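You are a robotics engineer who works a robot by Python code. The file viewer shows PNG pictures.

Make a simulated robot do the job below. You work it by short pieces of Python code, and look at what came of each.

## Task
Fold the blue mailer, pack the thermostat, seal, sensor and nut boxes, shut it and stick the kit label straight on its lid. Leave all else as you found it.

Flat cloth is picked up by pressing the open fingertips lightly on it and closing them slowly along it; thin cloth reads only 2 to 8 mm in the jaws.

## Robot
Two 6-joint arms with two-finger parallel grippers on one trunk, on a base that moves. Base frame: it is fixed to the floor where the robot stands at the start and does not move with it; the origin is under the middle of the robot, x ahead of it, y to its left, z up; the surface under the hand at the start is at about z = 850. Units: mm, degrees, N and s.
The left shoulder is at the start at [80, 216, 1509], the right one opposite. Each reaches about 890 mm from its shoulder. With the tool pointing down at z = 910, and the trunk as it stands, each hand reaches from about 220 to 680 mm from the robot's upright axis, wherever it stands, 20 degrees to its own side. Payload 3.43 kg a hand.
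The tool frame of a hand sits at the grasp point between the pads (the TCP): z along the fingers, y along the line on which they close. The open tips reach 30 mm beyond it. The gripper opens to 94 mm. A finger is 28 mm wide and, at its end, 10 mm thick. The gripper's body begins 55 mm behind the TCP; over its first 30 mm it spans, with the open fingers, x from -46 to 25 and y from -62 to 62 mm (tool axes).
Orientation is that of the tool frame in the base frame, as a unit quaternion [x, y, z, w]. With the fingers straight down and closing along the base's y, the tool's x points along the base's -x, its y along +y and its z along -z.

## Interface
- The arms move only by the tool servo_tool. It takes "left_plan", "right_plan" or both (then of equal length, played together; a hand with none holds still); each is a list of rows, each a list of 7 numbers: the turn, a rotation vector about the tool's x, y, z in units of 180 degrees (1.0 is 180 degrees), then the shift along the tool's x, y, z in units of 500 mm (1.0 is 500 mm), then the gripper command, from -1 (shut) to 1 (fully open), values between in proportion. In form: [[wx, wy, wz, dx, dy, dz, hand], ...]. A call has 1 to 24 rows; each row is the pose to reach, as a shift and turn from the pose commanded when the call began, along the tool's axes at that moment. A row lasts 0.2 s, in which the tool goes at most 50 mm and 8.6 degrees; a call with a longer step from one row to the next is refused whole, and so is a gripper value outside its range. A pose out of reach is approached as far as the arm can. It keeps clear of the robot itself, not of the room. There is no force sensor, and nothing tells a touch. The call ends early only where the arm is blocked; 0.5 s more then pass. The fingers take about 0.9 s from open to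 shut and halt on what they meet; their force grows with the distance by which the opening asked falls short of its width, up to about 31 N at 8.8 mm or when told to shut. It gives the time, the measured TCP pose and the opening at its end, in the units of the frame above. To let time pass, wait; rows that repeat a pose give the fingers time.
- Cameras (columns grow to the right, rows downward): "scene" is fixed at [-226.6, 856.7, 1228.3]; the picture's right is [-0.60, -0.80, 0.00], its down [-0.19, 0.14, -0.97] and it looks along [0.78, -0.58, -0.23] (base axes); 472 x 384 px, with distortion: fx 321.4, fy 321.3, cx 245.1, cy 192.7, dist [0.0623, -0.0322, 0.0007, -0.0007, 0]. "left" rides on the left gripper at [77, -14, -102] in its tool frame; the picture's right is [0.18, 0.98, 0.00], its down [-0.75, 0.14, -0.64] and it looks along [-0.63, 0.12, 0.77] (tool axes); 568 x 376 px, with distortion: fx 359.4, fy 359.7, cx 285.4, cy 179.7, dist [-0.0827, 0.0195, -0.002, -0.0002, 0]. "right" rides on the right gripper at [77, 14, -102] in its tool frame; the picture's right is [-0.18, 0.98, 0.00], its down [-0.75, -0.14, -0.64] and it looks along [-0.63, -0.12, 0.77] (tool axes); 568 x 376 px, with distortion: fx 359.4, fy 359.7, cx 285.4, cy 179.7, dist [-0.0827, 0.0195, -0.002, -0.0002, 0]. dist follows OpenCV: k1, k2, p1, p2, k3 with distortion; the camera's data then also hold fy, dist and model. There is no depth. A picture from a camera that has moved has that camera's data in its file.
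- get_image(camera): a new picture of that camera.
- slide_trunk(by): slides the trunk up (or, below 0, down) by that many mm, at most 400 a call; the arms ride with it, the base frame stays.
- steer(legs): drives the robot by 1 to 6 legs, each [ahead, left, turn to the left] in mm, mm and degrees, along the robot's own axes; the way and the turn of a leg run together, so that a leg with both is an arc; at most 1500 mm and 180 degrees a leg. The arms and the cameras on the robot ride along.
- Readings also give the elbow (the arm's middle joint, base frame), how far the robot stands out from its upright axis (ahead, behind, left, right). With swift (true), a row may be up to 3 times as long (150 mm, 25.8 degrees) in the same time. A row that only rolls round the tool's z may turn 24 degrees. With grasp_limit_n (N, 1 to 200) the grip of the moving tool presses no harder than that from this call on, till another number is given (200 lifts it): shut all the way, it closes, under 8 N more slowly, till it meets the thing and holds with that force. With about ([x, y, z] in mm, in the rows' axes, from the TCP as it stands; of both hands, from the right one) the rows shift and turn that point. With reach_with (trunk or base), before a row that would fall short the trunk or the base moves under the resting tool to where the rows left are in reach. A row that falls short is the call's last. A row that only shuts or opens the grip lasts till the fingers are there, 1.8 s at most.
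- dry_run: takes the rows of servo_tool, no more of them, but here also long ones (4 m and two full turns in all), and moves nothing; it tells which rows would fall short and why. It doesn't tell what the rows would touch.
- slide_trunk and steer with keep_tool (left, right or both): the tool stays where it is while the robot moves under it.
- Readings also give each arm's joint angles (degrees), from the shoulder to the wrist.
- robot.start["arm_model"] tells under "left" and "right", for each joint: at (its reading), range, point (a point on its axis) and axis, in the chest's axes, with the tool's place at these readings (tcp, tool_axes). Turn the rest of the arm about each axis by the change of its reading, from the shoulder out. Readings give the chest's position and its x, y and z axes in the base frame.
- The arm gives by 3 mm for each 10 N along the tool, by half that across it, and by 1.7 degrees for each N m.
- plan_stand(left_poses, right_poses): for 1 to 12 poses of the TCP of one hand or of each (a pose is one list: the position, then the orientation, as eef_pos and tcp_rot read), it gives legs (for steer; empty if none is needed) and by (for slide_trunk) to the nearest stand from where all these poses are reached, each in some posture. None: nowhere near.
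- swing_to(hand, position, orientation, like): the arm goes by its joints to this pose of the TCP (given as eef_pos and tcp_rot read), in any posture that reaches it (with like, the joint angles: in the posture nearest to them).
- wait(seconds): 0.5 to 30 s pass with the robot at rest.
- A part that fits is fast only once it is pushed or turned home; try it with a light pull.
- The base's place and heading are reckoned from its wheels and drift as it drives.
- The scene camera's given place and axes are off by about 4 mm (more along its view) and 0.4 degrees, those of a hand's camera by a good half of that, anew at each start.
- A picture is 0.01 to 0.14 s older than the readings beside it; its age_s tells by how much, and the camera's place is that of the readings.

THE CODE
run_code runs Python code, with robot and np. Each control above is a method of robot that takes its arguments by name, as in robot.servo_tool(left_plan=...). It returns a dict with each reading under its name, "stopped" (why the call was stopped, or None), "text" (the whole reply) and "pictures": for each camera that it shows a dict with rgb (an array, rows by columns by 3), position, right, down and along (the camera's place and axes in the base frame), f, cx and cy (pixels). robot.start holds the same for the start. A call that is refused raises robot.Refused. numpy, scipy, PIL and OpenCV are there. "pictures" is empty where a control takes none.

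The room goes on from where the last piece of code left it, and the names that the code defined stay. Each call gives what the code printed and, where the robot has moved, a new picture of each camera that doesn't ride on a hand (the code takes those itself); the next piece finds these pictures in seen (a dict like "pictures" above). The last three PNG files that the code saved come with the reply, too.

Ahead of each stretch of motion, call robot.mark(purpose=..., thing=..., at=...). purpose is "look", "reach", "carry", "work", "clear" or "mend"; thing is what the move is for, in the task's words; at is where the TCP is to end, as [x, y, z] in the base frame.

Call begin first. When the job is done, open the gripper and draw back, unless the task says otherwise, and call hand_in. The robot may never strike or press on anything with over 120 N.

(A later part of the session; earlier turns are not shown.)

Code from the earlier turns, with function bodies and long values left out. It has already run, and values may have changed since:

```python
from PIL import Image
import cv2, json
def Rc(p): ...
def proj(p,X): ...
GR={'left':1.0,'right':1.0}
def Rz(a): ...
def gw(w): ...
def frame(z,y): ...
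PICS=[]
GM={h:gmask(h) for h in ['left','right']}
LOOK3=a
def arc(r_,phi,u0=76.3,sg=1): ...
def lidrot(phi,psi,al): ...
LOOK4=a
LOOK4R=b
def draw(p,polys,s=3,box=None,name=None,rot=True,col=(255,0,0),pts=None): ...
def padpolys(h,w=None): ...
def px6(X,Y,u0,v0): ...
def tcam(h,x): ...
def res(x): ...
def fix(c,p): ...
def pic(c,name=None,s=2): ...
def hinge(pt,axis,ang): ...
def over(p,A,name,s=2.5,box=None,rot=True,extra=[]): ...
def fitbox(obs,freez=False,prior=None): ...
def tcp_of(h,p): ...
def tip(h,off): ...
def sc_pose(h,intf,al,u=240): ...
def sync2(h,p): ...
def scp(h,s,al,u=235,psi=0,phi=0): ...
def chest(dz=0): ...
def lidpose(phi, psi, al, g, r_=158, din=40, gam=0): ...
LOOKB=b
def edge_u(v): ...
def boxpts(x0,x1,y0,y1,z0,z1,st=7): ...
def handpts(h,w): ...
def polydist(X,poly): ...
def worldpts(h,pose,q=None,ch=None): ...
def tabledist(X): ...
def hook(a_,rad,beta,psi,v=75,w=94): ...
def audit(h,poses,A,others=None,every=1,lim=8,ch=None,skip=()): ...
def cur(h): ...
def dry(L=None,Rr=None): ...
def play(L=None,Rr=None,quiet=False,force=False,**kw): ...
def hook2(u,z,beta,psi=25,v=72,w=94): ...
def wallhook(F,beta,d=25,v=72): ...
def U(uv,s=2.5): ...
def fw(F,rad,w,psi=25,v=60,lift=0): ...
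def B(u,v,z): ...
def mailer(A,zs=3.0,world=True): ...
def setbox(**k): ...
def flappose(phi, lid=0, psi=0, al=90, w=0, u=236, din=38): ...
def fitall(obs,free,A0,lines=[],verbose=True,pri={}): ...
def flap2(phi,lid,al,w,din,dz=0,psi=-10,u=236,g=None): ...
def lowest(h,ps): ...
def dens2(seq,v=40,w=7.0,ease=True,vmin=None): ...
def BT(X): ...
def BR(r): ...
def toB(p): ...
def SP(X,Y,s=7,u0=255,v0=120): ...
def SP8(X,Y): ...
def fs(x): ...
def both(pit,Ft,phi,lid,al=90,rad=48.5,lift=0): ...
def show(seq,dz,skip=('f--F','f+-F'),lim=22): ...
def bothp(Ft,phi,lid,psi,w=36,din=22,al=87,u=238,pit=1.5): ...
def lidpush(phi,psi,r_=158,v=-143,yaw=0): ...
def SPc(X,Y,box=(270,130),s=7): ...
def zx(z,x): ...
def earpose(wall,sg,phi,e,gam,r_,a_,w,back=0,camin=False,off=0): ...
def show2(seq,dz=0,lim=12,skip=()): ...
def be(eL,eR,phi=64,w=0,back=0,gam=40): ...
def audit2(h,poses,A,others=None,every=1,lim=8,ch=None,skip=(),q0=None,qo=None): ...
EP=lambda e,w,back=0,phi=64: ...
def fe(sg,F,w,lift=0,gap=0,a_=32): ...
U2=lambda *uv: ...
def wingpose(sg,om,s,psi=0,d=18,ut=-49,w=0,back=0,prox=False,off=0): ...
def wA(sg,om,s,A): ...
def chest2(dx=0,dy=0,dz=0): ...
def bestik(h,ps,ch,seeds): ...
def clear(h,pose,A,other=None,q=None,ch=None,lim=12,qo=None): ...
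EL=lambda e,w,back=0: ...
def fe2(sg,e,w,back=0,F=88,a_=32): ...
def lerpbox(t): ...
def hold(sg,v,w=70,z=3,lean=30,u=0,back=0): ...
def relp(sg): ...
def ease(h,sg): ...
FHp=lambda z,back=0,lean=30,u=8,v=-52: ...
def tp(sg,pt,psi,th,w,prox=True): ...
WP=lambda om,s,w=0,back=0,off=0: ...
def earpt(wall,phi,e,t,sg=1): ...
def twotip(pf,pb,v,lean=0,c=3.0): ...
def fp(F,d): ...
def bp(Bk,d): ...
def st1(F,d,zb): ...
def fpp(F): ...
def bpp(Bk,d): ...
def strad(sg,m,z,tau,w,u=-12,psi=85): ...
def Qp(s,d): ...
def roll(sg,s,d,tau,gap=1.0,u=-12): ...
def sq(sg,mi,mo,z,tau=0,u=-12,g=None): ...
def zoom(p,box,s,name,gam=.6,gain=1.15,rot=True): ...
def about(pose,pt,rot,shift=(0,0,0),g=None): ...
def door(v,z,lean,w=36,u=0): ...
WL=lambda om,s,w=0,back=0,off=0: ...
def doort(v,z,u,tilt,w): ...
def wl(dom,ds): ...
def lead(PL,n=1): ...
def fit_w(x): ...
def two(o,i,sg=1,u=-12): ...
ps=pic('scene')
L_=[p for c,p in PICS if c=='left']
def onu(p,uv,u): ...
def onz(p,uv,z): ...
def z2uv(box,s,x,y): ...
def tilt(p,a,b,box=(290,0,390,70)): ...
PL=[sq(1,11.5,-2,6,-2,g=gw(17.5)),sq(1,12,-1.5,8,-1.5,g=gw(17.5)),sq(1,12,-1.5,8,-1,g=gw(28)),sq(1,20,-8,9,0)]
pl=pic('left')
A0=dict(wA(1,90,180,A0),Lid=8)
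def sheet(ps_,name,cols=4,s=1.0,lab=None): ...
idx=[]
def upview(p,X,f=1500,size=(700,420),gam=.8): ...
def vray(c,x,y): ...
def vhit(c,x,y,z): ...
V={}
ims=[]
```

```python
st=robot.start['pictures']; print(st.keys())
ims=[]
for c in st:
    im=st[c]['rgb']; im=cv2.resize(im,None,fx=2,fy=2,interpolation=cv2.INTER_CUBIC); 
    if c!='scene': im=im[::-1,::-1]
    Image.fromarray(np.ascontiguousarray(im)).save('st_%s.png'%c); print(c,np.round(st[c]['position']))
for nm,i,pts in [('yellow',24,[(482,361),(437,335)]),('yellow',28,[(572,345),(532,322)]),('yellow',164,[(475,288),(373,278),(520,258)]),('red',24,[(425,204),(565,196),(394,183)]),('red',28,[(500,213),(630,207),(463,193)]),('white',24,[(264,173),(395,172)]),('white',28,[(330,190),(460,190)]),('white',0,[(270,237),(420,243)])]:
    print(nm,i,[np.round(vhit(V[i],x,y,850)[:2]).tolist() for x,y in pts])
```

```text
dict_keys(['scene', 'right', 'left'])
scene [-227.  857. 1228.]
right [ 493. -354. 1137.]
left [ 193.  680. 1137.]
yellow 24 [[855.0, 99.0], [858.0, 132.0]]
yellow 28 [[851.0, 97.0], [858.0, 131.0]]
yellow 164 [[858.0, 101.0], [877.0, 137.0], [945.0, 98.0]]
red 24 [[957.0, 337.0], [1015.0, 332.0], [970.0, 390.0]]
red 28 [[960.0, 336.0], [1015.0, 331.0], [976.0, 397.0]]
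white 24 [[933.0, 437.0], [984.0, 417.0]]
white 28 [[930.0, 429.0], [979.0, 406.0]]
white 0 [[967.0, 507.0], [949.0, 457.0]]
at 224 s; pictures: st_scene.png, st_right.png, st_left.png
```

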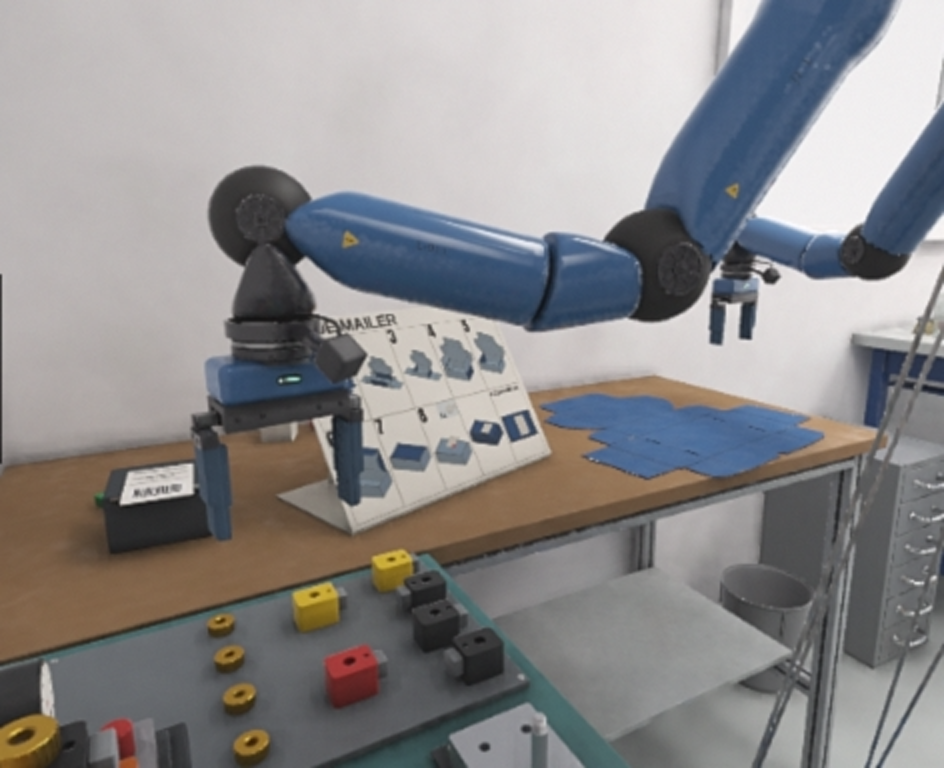

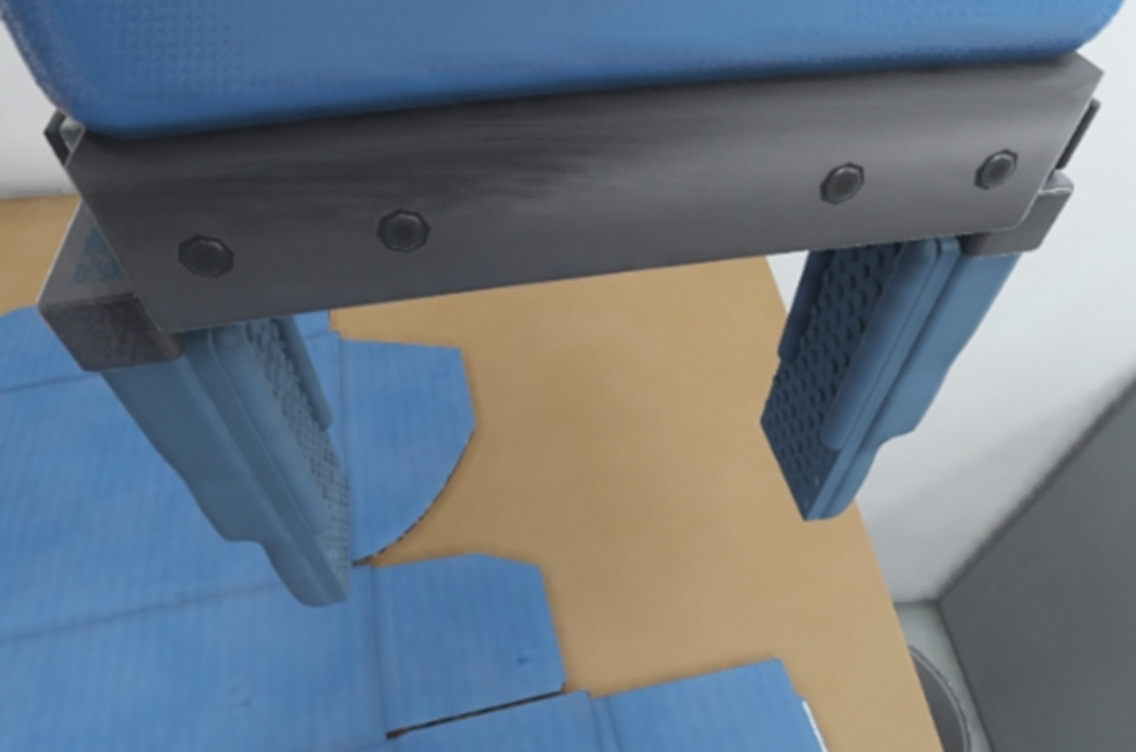

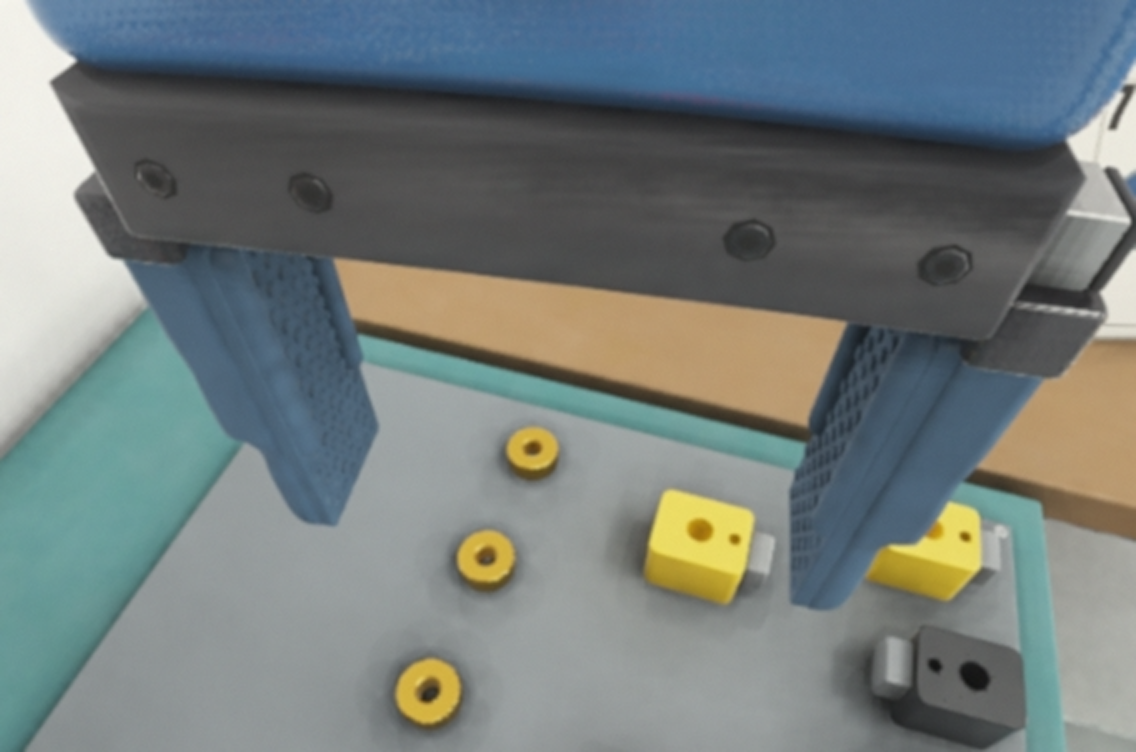

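```python
ims=[]
for i,X in [(28,(760,300,900)),(70,(700,300,900)),(0,(800,650,860)),(1,(700,700,870))]:
    im,V[(i,2)]=upview(PICS[i][1],X,1300,(800,500)); ims.append(im)
Image.fromarray(np.vstack([np.hstack(ims[i:i+2]) for i in (0,2)])).save('a.png')
zoom(ps,(0,150,290,300),5,'s.png',rot=False,gam=.9,gain=1.05)
```

```text
at 224 s; pictures: a.png, s.png
```

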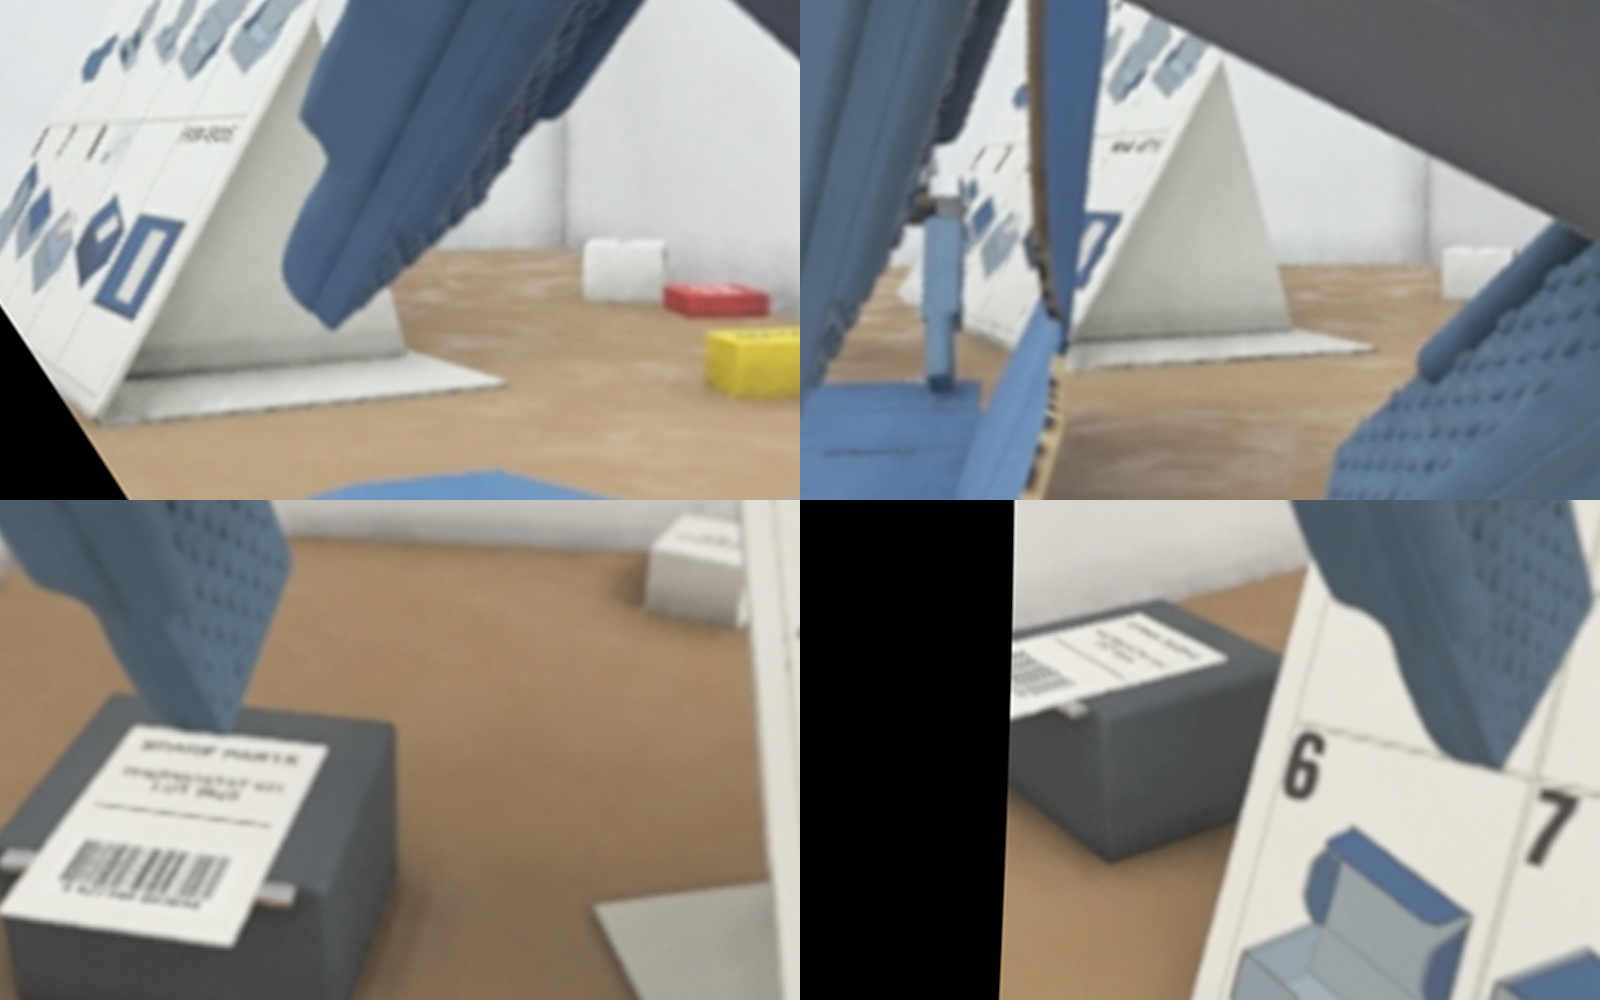

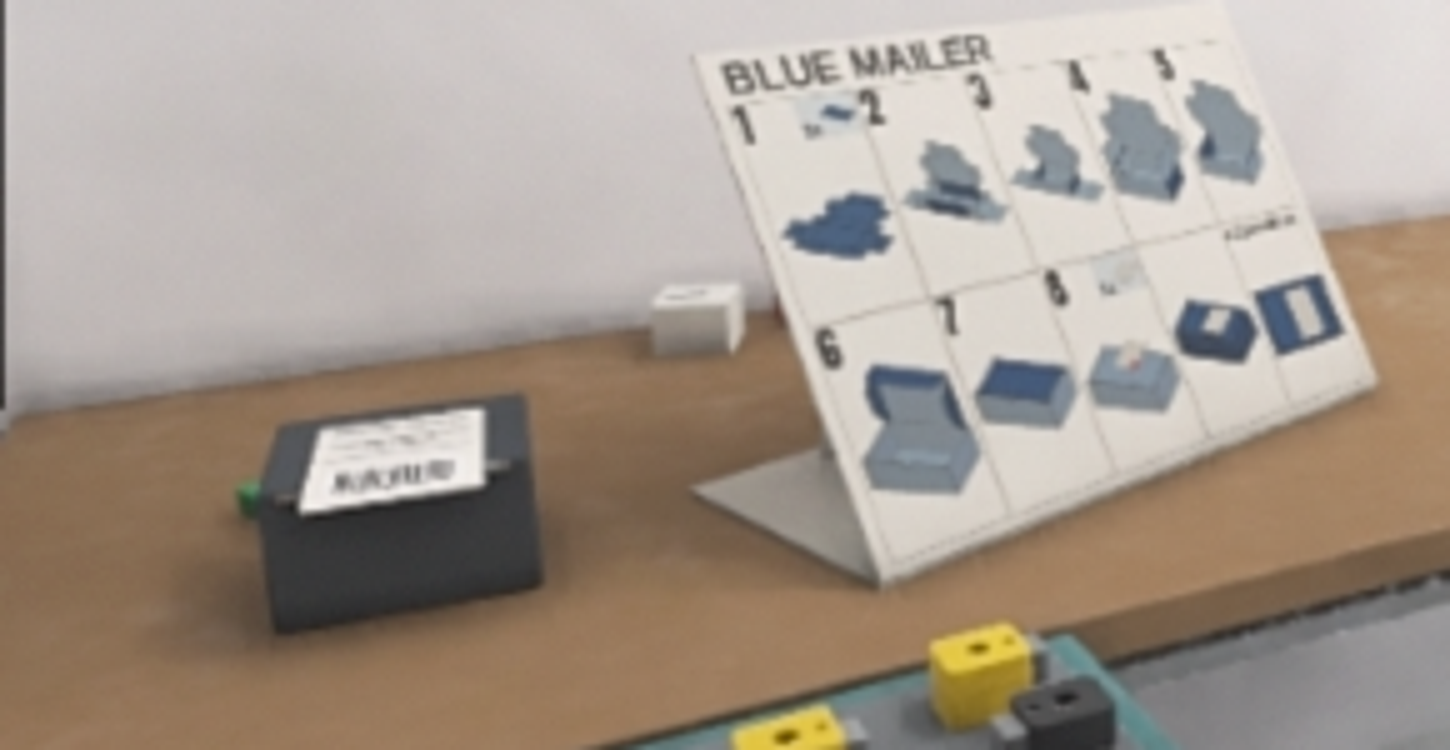

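```python
p0=PICS[0][1]; zoom(p0,(0,0,568,376),2.5,'a.png',gam=.8,gain=1.05)
print('prop',np.round(vhit(V[(28,2)],405,352,853)),np.round(vhit(V[(70,2)],492,330,853)),'foot',np.round(vhit(V[(28,2)],505,382,853)),np.round(vhit(V[(70,2)],575,348,853)))
print('corner',np.round(vhit(V[(28,2)],565,247,850)),np.round(vhit(V[(70,2)],630,264,850)))
def orth(p,z=850,x0=300,x1=1200,y0=-100,y1=1400,s=.6):
    yy,xx=np.meshgrid(np.arange(y1,y0,-1/s),np.arange(x1,x0,-1/s)); X=np.dstack([xx,yy,np.full_like(xx,z)]).reshape(-1,3)
    uv=np.nan_to_num(proj(p,X),nan=-99); Xc=(X-p['position'])@Rc(p); uv[(Xc[:,2]<5)|((Xc[:,0]**2+Xc[:,1]**2)>1.6*Xc[:,2]**2)]=-99
    uv=uv.reshape(*xx.shape,2).astype(np.float32); im=cv2.remap(p['rgb'],uv[...,0],uv[...,1],cv2.INTER_CUBIC)
    for x in range(int(np.ceil(x0/100))*100,x1,100): cv2.line(im,(0,int((x1-x)*s)),(im.shape[1],int((x1-x)*s)),(255,0,0),1) if x%200==0 else None; cv2.putText(im,str(x),(2,int((x1-x)*s)),0,.4,(255,0,0))
    for y in range(int(np.ceil(y0/100))*100,y1,100): cv2.line(im,(int((y1-y)*s),0),(int((y1-y)*s),im.shape[0]),(255,0,0),1) if y%200==0 else None; cv2.putText(im,str(y),(int((y1-y)*s),12),0,.4,(255,0,0))
    return im
Image.fromarray(np.vstack([np.hstack([orth(p0),orth(ps)]),np.hstack([orth(PICS[28][1]),orth(PICS[1][1])])])).save('b.png')
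```

```text
prop [744. 236. 853.] [744. 236. 853.] foot [764. 144. 853.] [763. 144. 853.]
corner [1097.  848.  850.] [1093.  835.  850.]
at 224 s; pictures: a.png, b.png
```

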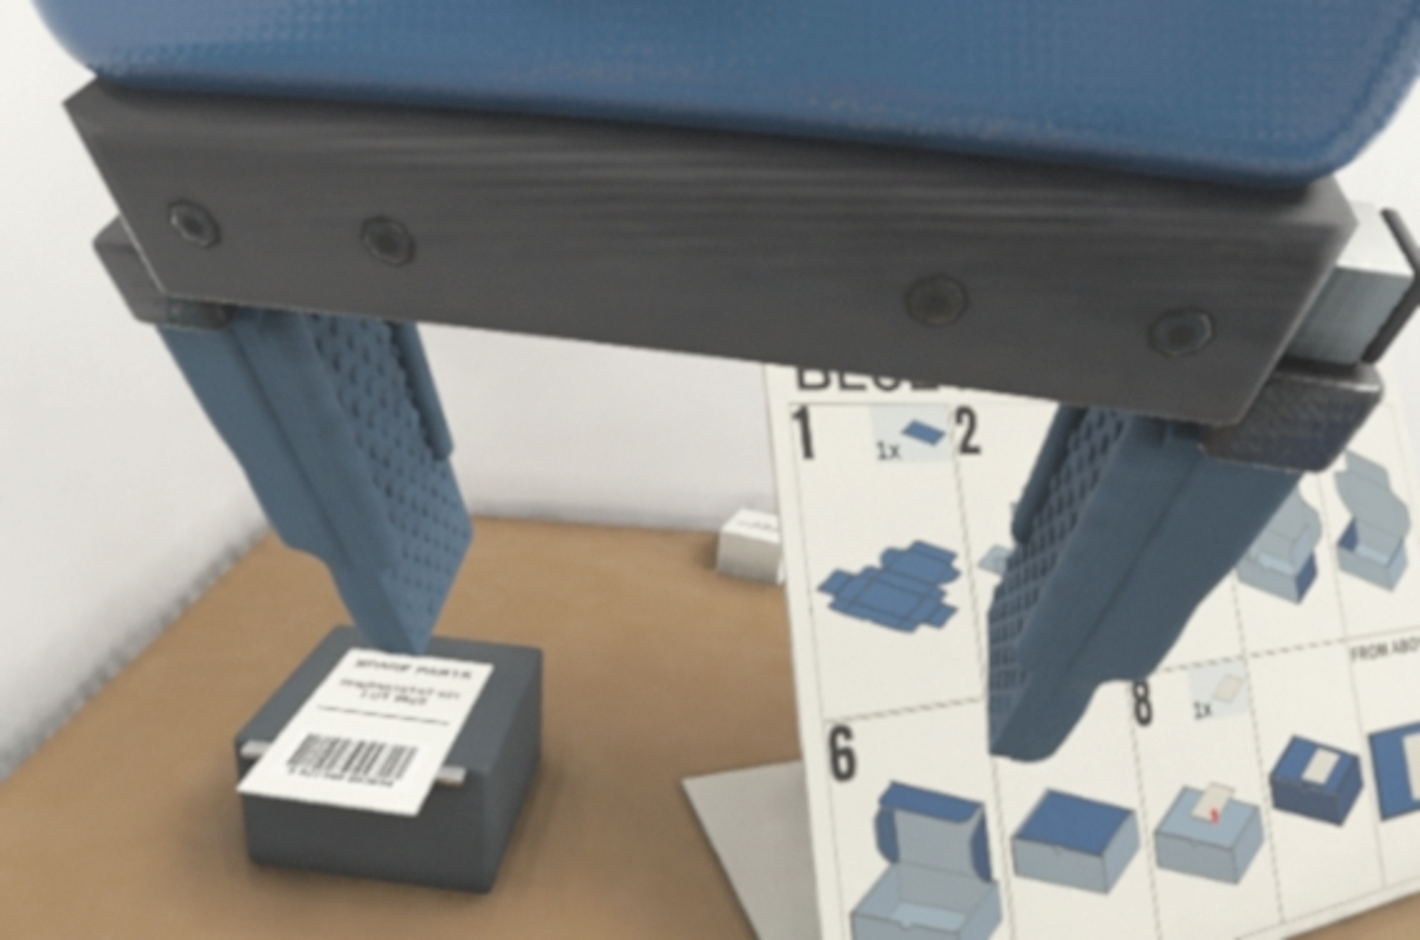

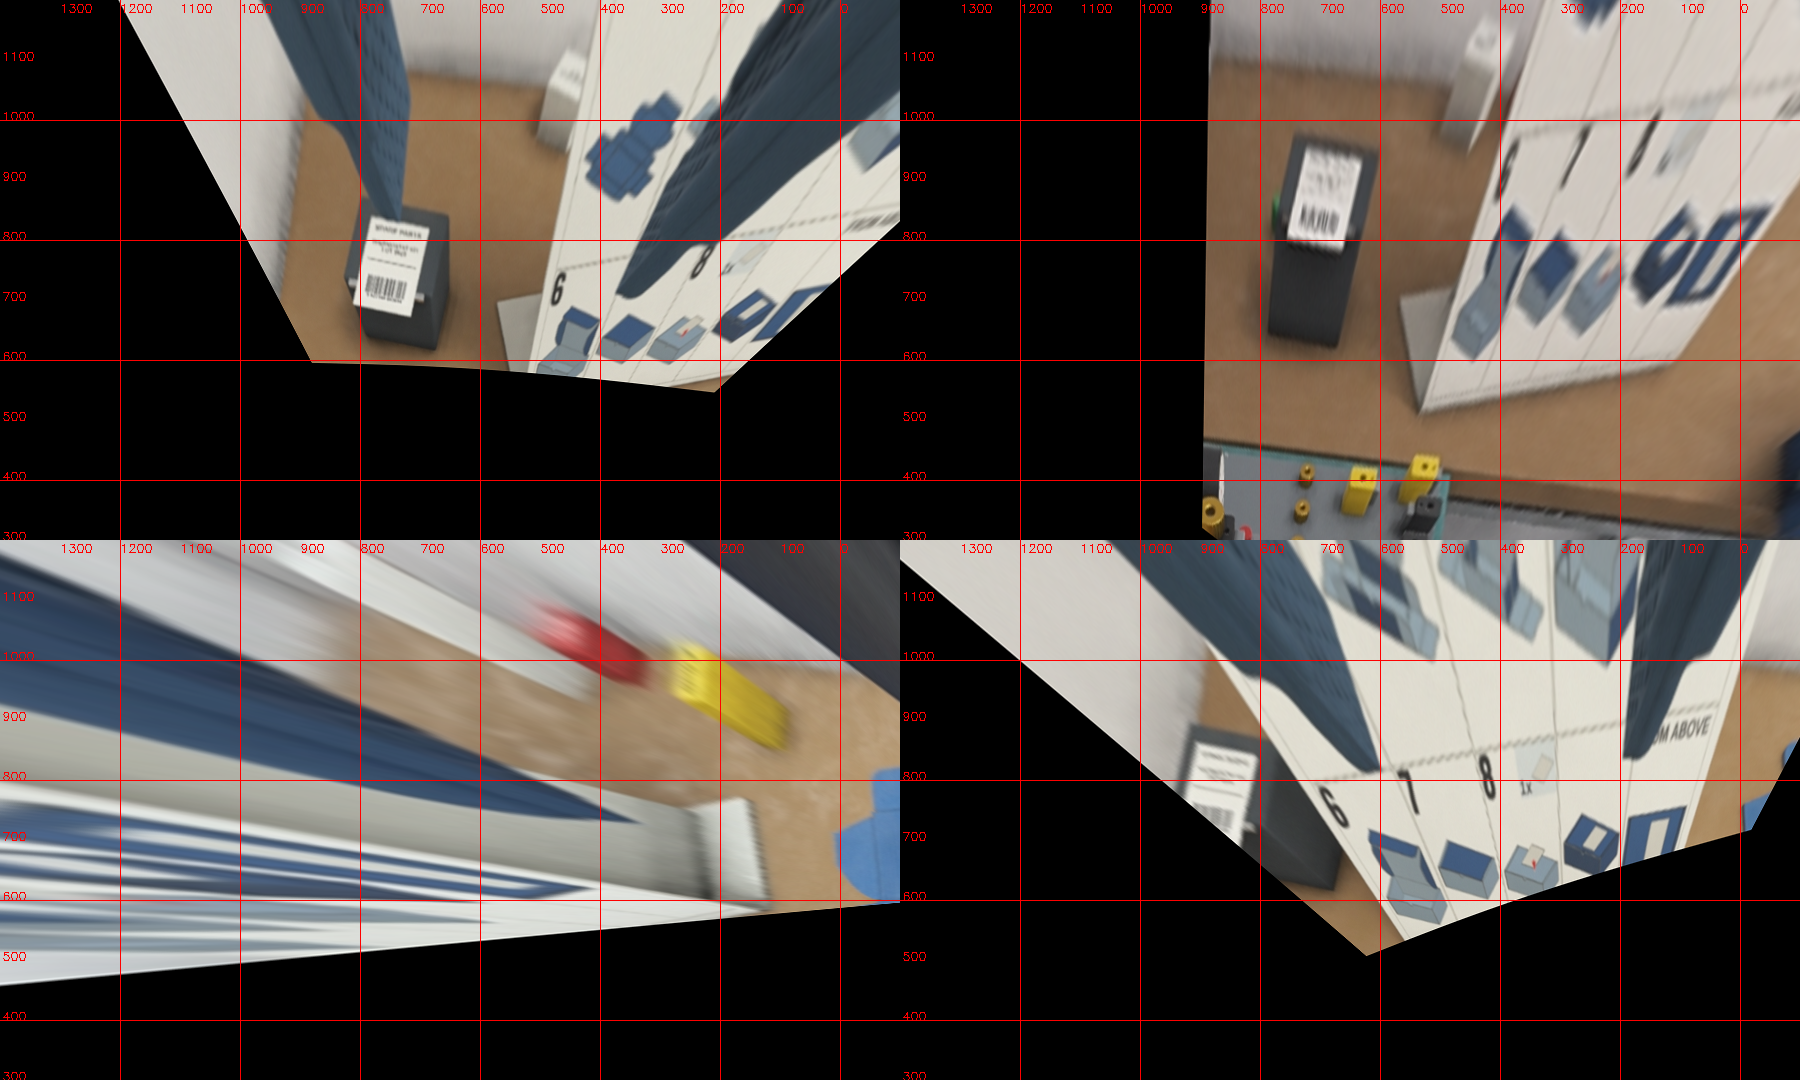

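```python
def ask(h,poses):
    try:
        r=robot.plan_stand(**{h+'_poses':[list(map(float,np.r_[p,r_.as_quat()])) for p,r_ in poses]})
        return {k:r[k] for k in r if k in('legs','by')} or r['text'][:300]
    except Exception as e: return 'refused '+str(e)[:200]
def down(yaw,tilt,az=None):
    az=yaw if az is None else az
    z=np.array([np.sin(np.radians(tilt))*np.cos(np.radians(az)),np.sin(np.radians(tilt))*np.sin(np.radians(az)),-np.cos(np.radians(tilt))])
    return frame(z,Rz(yaw).apply([0,1,0]))
for nm,X in [('white',(965,460,885)),('red',(990,360,882)),('yellow',(900,110,882)),('label',(600,740,925))]:
    for tl in (0,25,45,65):
        for h in ('left','right'):
            print(nm,tl,h,ask(h,[(X,down(10,tl))]))
```

```text
white 0 left {'legs': [[300.0, 450.0, 0.0], [0.0, 0.0, -30.0]], 'by': -300.0}
white 0 right {'legs': None, 'by': None}
white 25 left {'legs': [[300.0, 450.0, 0.0], [0.0, 0.0, -30.0]], 'by': -300.0}
white 25 right {'legs': [[300.0, 450.0, 0.0], [0.0, 0.0, 60.0]], 'by': -300.0}
white 45 left {'legs': [[300.0, 300.0, 0.0], [0.0, 0.0, -30.0]], 'by': -300.0}
white 45 right {'legs': [[300.0, 375.0, 0.0], [0.0, 0.0, 60.0]], 'by': -300.0}
white 65 left {'legs': [[300.0, 300.0, 0.0], [0.0, 0.0, -15.0]], 'by': -300.0}
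white 65 right {'legs': [[300.0, 300.0, 0.0], [0.0, 0.0, 60.0]], 'by': -400.0}
red 0 left {'legs': None, 'by': None}
red 0 right {'legs': None, 'by': None}
red 25 left {'legs': [[300.0, 375.0, 0.0], [0.0, 0.0, -60.0]], 'by': -300.0}
red 25 right {'legs': [[300.0, 450.0, 0.0], [0.0, 0.0, 60.0]], 'by': -300.0}
red 45 left {'legs': [[300.0, 300.0, 0.0], [0.0, 0.0, -30.0]], 'by': -300.0}
red 45 right {'legs': [[300.0, 375.0, 0.0], [0.0, 0.0, 60.0]], 'by': -200.0}
red 65 left {'legs': [[300.0, 225.0, 0.0], [0.0, 0.0, -15.0]], 'by': -400.0}
red 65 right {'legs': [[300.0, 450.0, 0.0], [0.0, 0.0, 30.0]], 'by': -300.0}
yellow 0 left {'legs': [[300.0, 150.0, 0.0], [0.0, 0.0, -30.0]], 'by': -200.0}
yellow 0 right {'legs': [[300.0, 300.0, 0.0], [0.0, 0.0, 60.0]], 'by': -100.0}
yellow 25 left {'legs': [[300.0, 75.0, 0.0], [0.0, 0.0, -15.0]], 'by': -300.0}
yellow 25 right {'legs': [[300.0, 300.0, 0.0], [0.0, 0.0, 30.0]], 'by': -200.0}
yellow 45 left {'legs': [[300.0, 75.0, 0.0]], 'by': -300.0}
yellow 45 right {'legs': [[300.0, 300.0, 0.0], [0.0, 0.0, 15.0]], 'by': -200.0}
yellow 65 left {'legs': [[300.0, 75.0, 0.0]], 'by': -300.0}
yellow 65 right {'legs': [[300.0, 300.0, 0.0]], 'by': -300.0}
label 0 left {'legs': [[300.0, 450.0, 0.0]], 'by': 0.0}
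label 0 right {'legs': [[225.0, 525.0, 0.0], [0.0, 0.0, 90.0]], 'by': 0.0}
label 25 left {'legs': [[300.0, 300.0, 0.0]], 'by': -100.0}
label 25 right {'legs': [[225.0, 525.0, 0.0], [0.0, 0.0, 60.0]], 'by': -100.0}
label 45 left {'legs': [[300.0, 300.0, 0.0]], 'by': -100.0}
label 45 right {'legs': [[150.0, 525.0, 0.0], [0.0, 0.0, 60.0]], 'by': -100.0}
label 65 left {'legs': [[225.0, 225.0, 0.0]], 'by': -300.0}
label 65 right {'legs': [[225.0, 525.0, 0.0], [0.0, 0.0, 30.0]], 'by': -400.0}
at 224 s; pictures: scene
```

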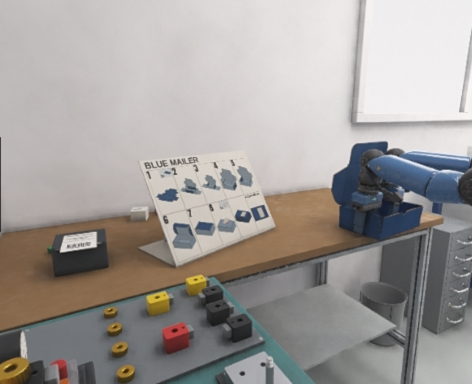

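```python
idx=[]
for i,(c,p) in enumerate(PICS):
    if c=='scene': continue
    n=0
    for X in [(x,y,100) for x in (-100,50,200) for y in (-450,-200,50,300)]:
        uv=proj(p,np.array([X],float))[0]; z=(np.array(X)-p['position'])@p['along']
        if z>0 and 0<uv[0]<568 and 0<uv[1]<376 and not GM[c][int(uv[1]),int(uv[0])]: n+=1
    if n: idx.append(i)
print(idx)
sheet([PICS[i][1] for i in idx[:24]],'a.png',4,.7,idx[:24])
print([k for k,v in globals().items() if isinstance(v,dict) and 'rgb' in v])
```

```text
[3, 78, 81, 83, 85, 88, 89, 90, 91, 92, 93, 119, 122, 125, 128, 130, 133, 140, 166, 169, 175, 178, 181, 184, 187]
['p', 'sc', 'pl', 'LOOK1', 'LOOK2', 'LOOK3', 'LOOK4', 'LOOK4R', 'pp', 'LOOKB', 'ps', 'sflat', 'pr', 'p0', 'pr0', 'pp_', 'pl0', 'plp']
at 224 s; pictures: a.png
```

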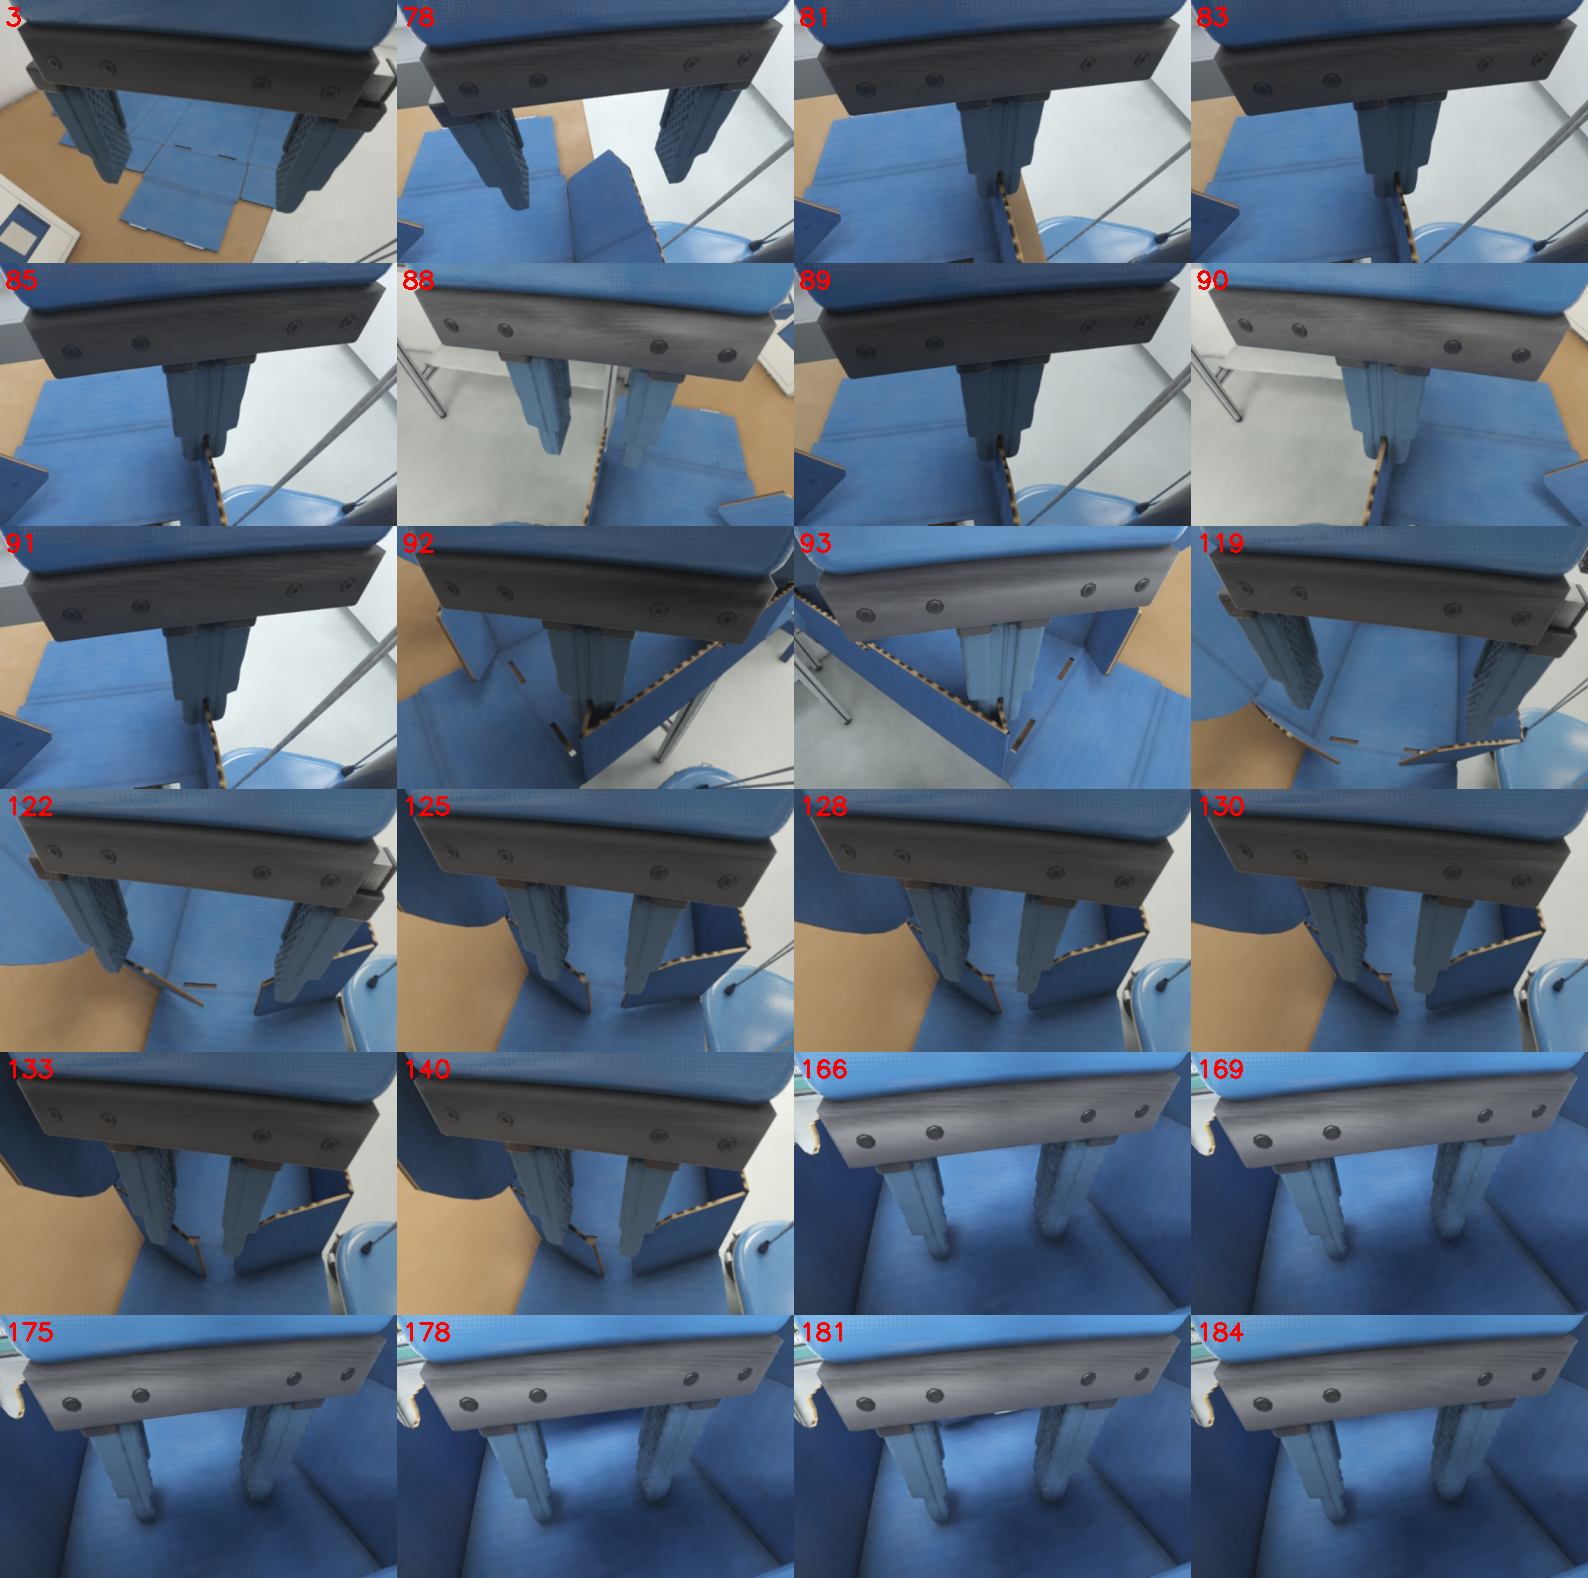

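```python
for k in ['LOOK1','LOOK2','LOOK3','LOOK4','LOOK4R','LOOKB']: print(k,np.round(globals()[k]['position']),np.round(globals()[k]['along'],2))
sheet([LOOK3,LOOK4,LOOK4R,LOOKB,PICS[88][1],PICS[62][1]],'a.png',2,1.5,['L3','L4','L4R','LB',88,62])
sheet([PICS[i][1] for i in (73,70,133,78)],'b.png',2,1.5,[73,70,133,78])
```

```text
LOOK1 [ 285.  653. 1181.] [ 0.9 -0.2 -0.3]
LOOK2 [ 273.  307. 1146.] [ 0.9  0.2 -0.2]
LOOK3 [ 369.  211. 1159.] [ 0.3 -0.7 -0.7]
LOOK4 [ 408.   18. 1160.] [ 0.3 -0.7 -0.7]
LOOK4R [ 490. -363. 1136.] [ 0.6 -0.1 -0.8]
LOOKB [ 591. -393.  980.] [ 0.8  0.6 -0.2]
at 224 s; pictures: a.png, b.png
```

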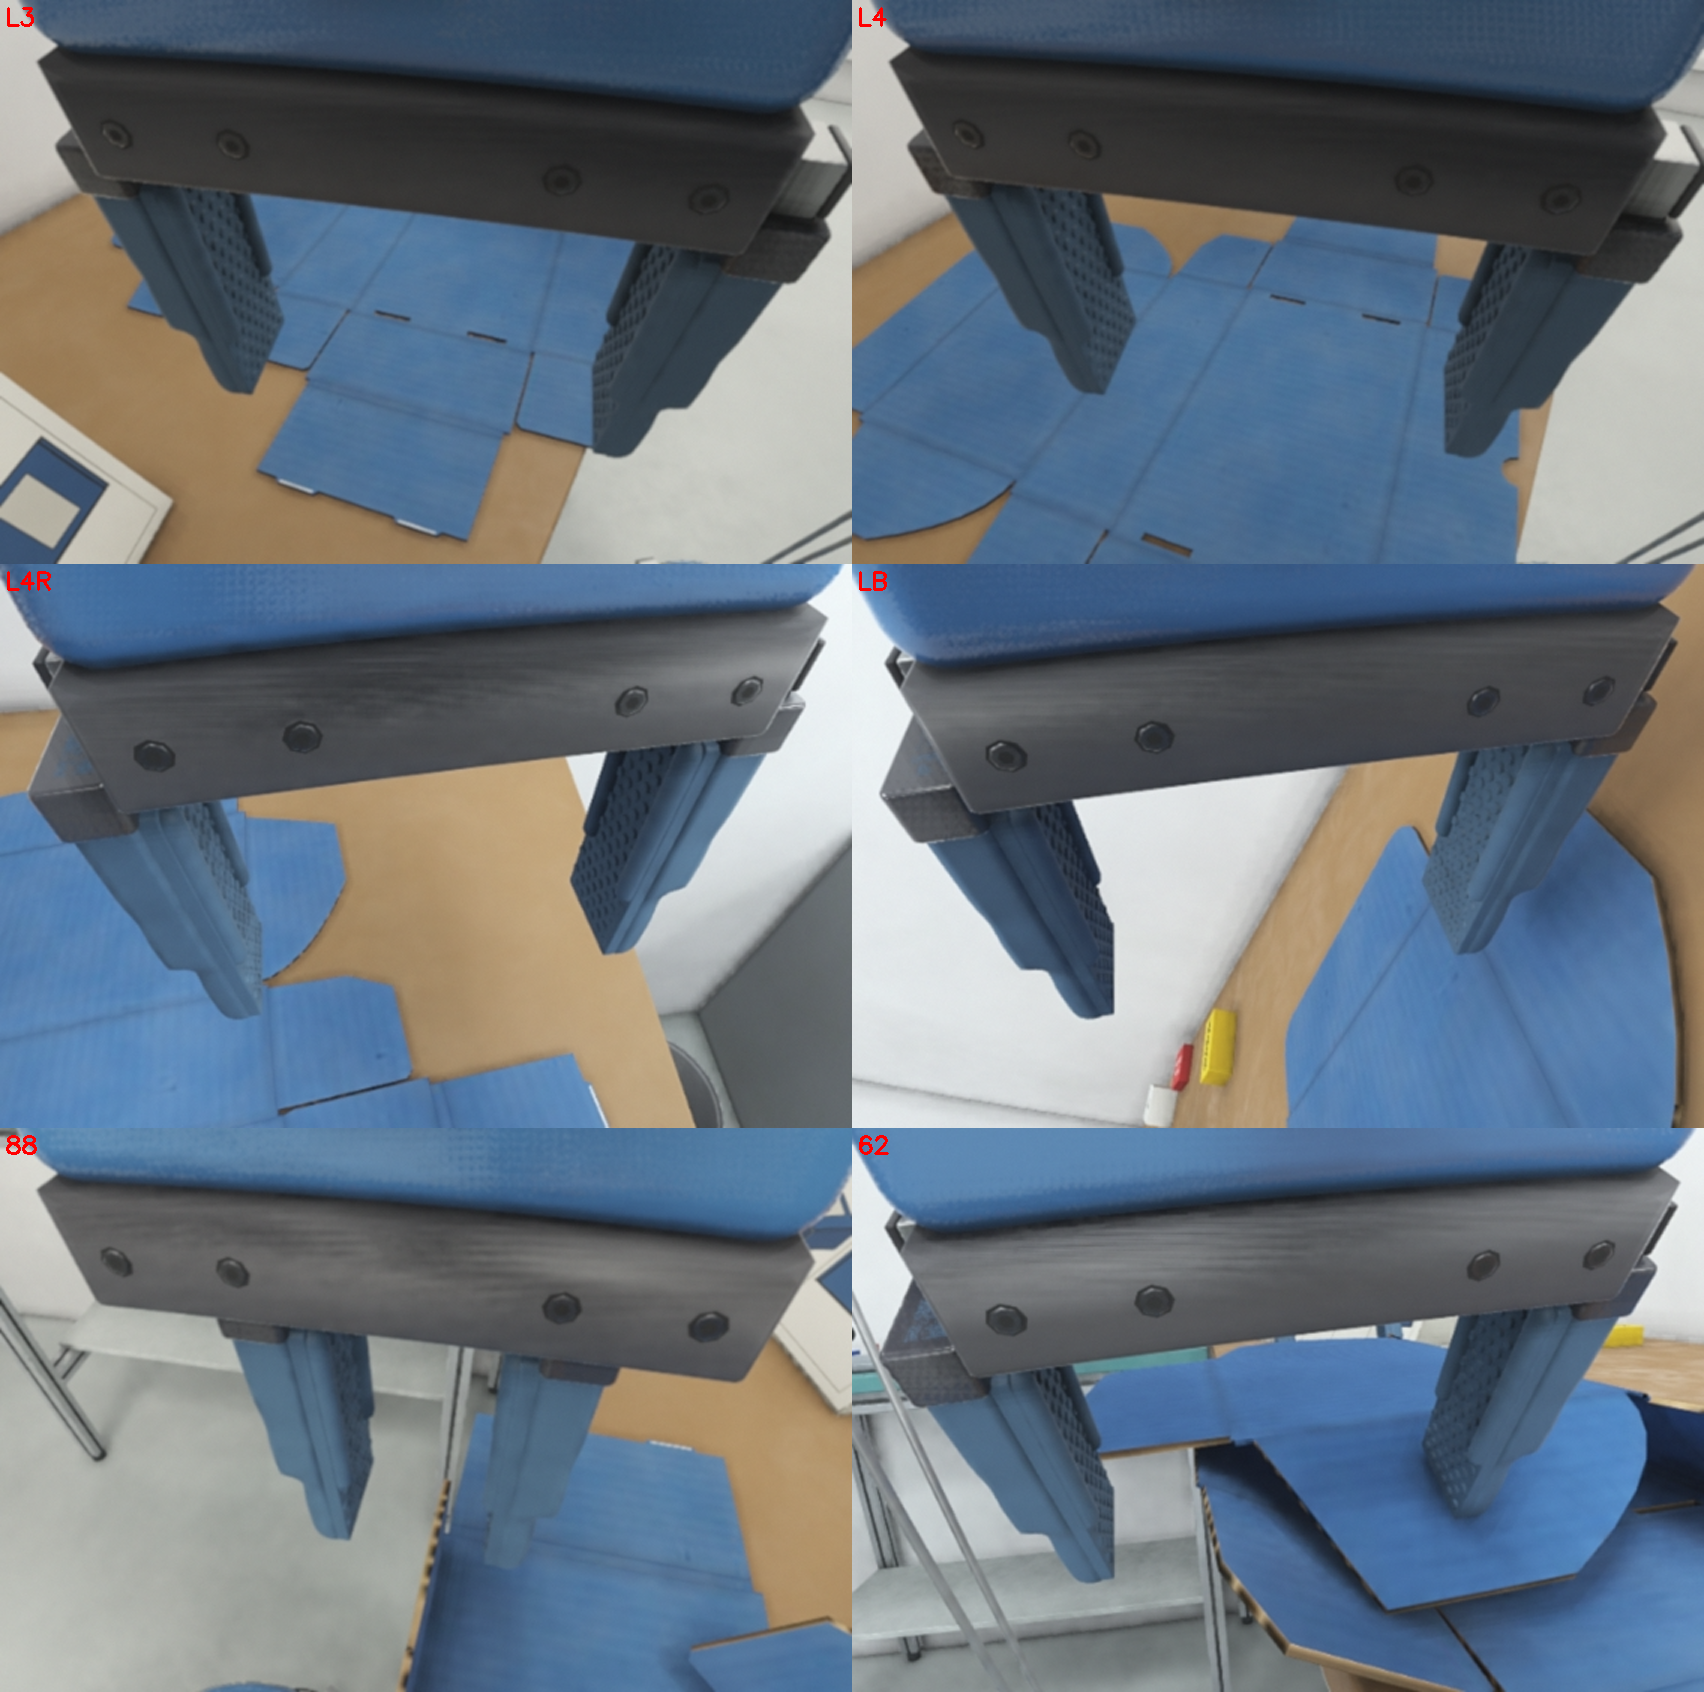

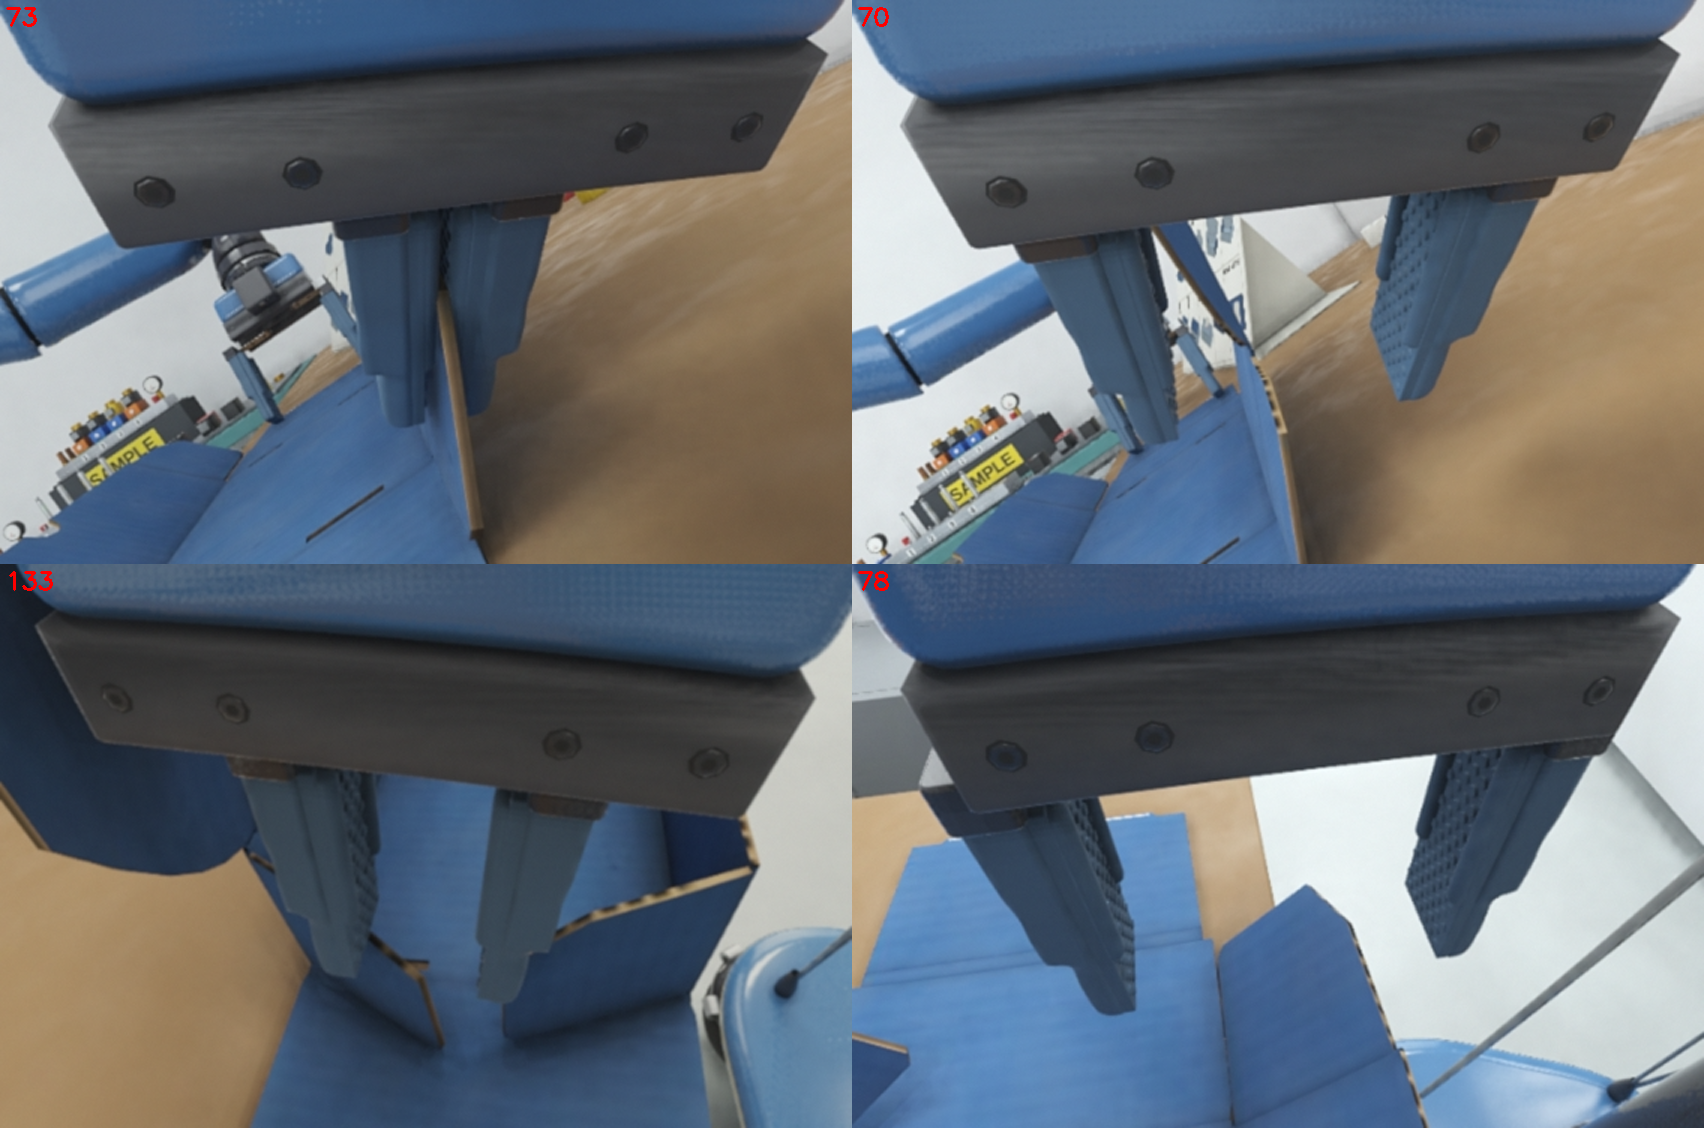

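```python
PL=[sq(1,21,-8,22,0),sq(1,21,-8,50,0),sq(1,21,-8,76,0),sq(1,24,-5,89,0),sq(1,38,9,89,0),sq(1,44,15,84,0),sq(1,44,15,77,0),sq(1,44,15,72.5,0)]
PL=[(k[0],k[1],GR['left']) for k in PL]
robot.mark(purpose='work',thing='blue mailer: press the left wall top down',at=PL[-1][0].tolist())
r=play(PL,None,grasp_limit_n=200)
pl=pic('left'); ps=pic('scene')
over(pl,A0,'l.png'); zoom(ps,(310,130,450,250),8,'s.png',rot=False)
print(np.round(tip('left',(0,14,30)),1))
```

```text
dry: every row is in reach 
t=225.8 stop=None
 l [362.1 -85.2 958.3] w=27.7 err=[0.9 1.4 5.9] 0.2deg q=[ -14.   14.    0.   97.   -1. -106.   12.]
 r [ 373.3 -200.8  886.1] w=56.4 err=[-2.3 -1.7  4. ] 0.9deg q=[-19.  21.   0.  73.  14. -91. -66.]
[-11.1 101.9  78.4]
at 226 s; pictures: scene, l.png, s.png
```

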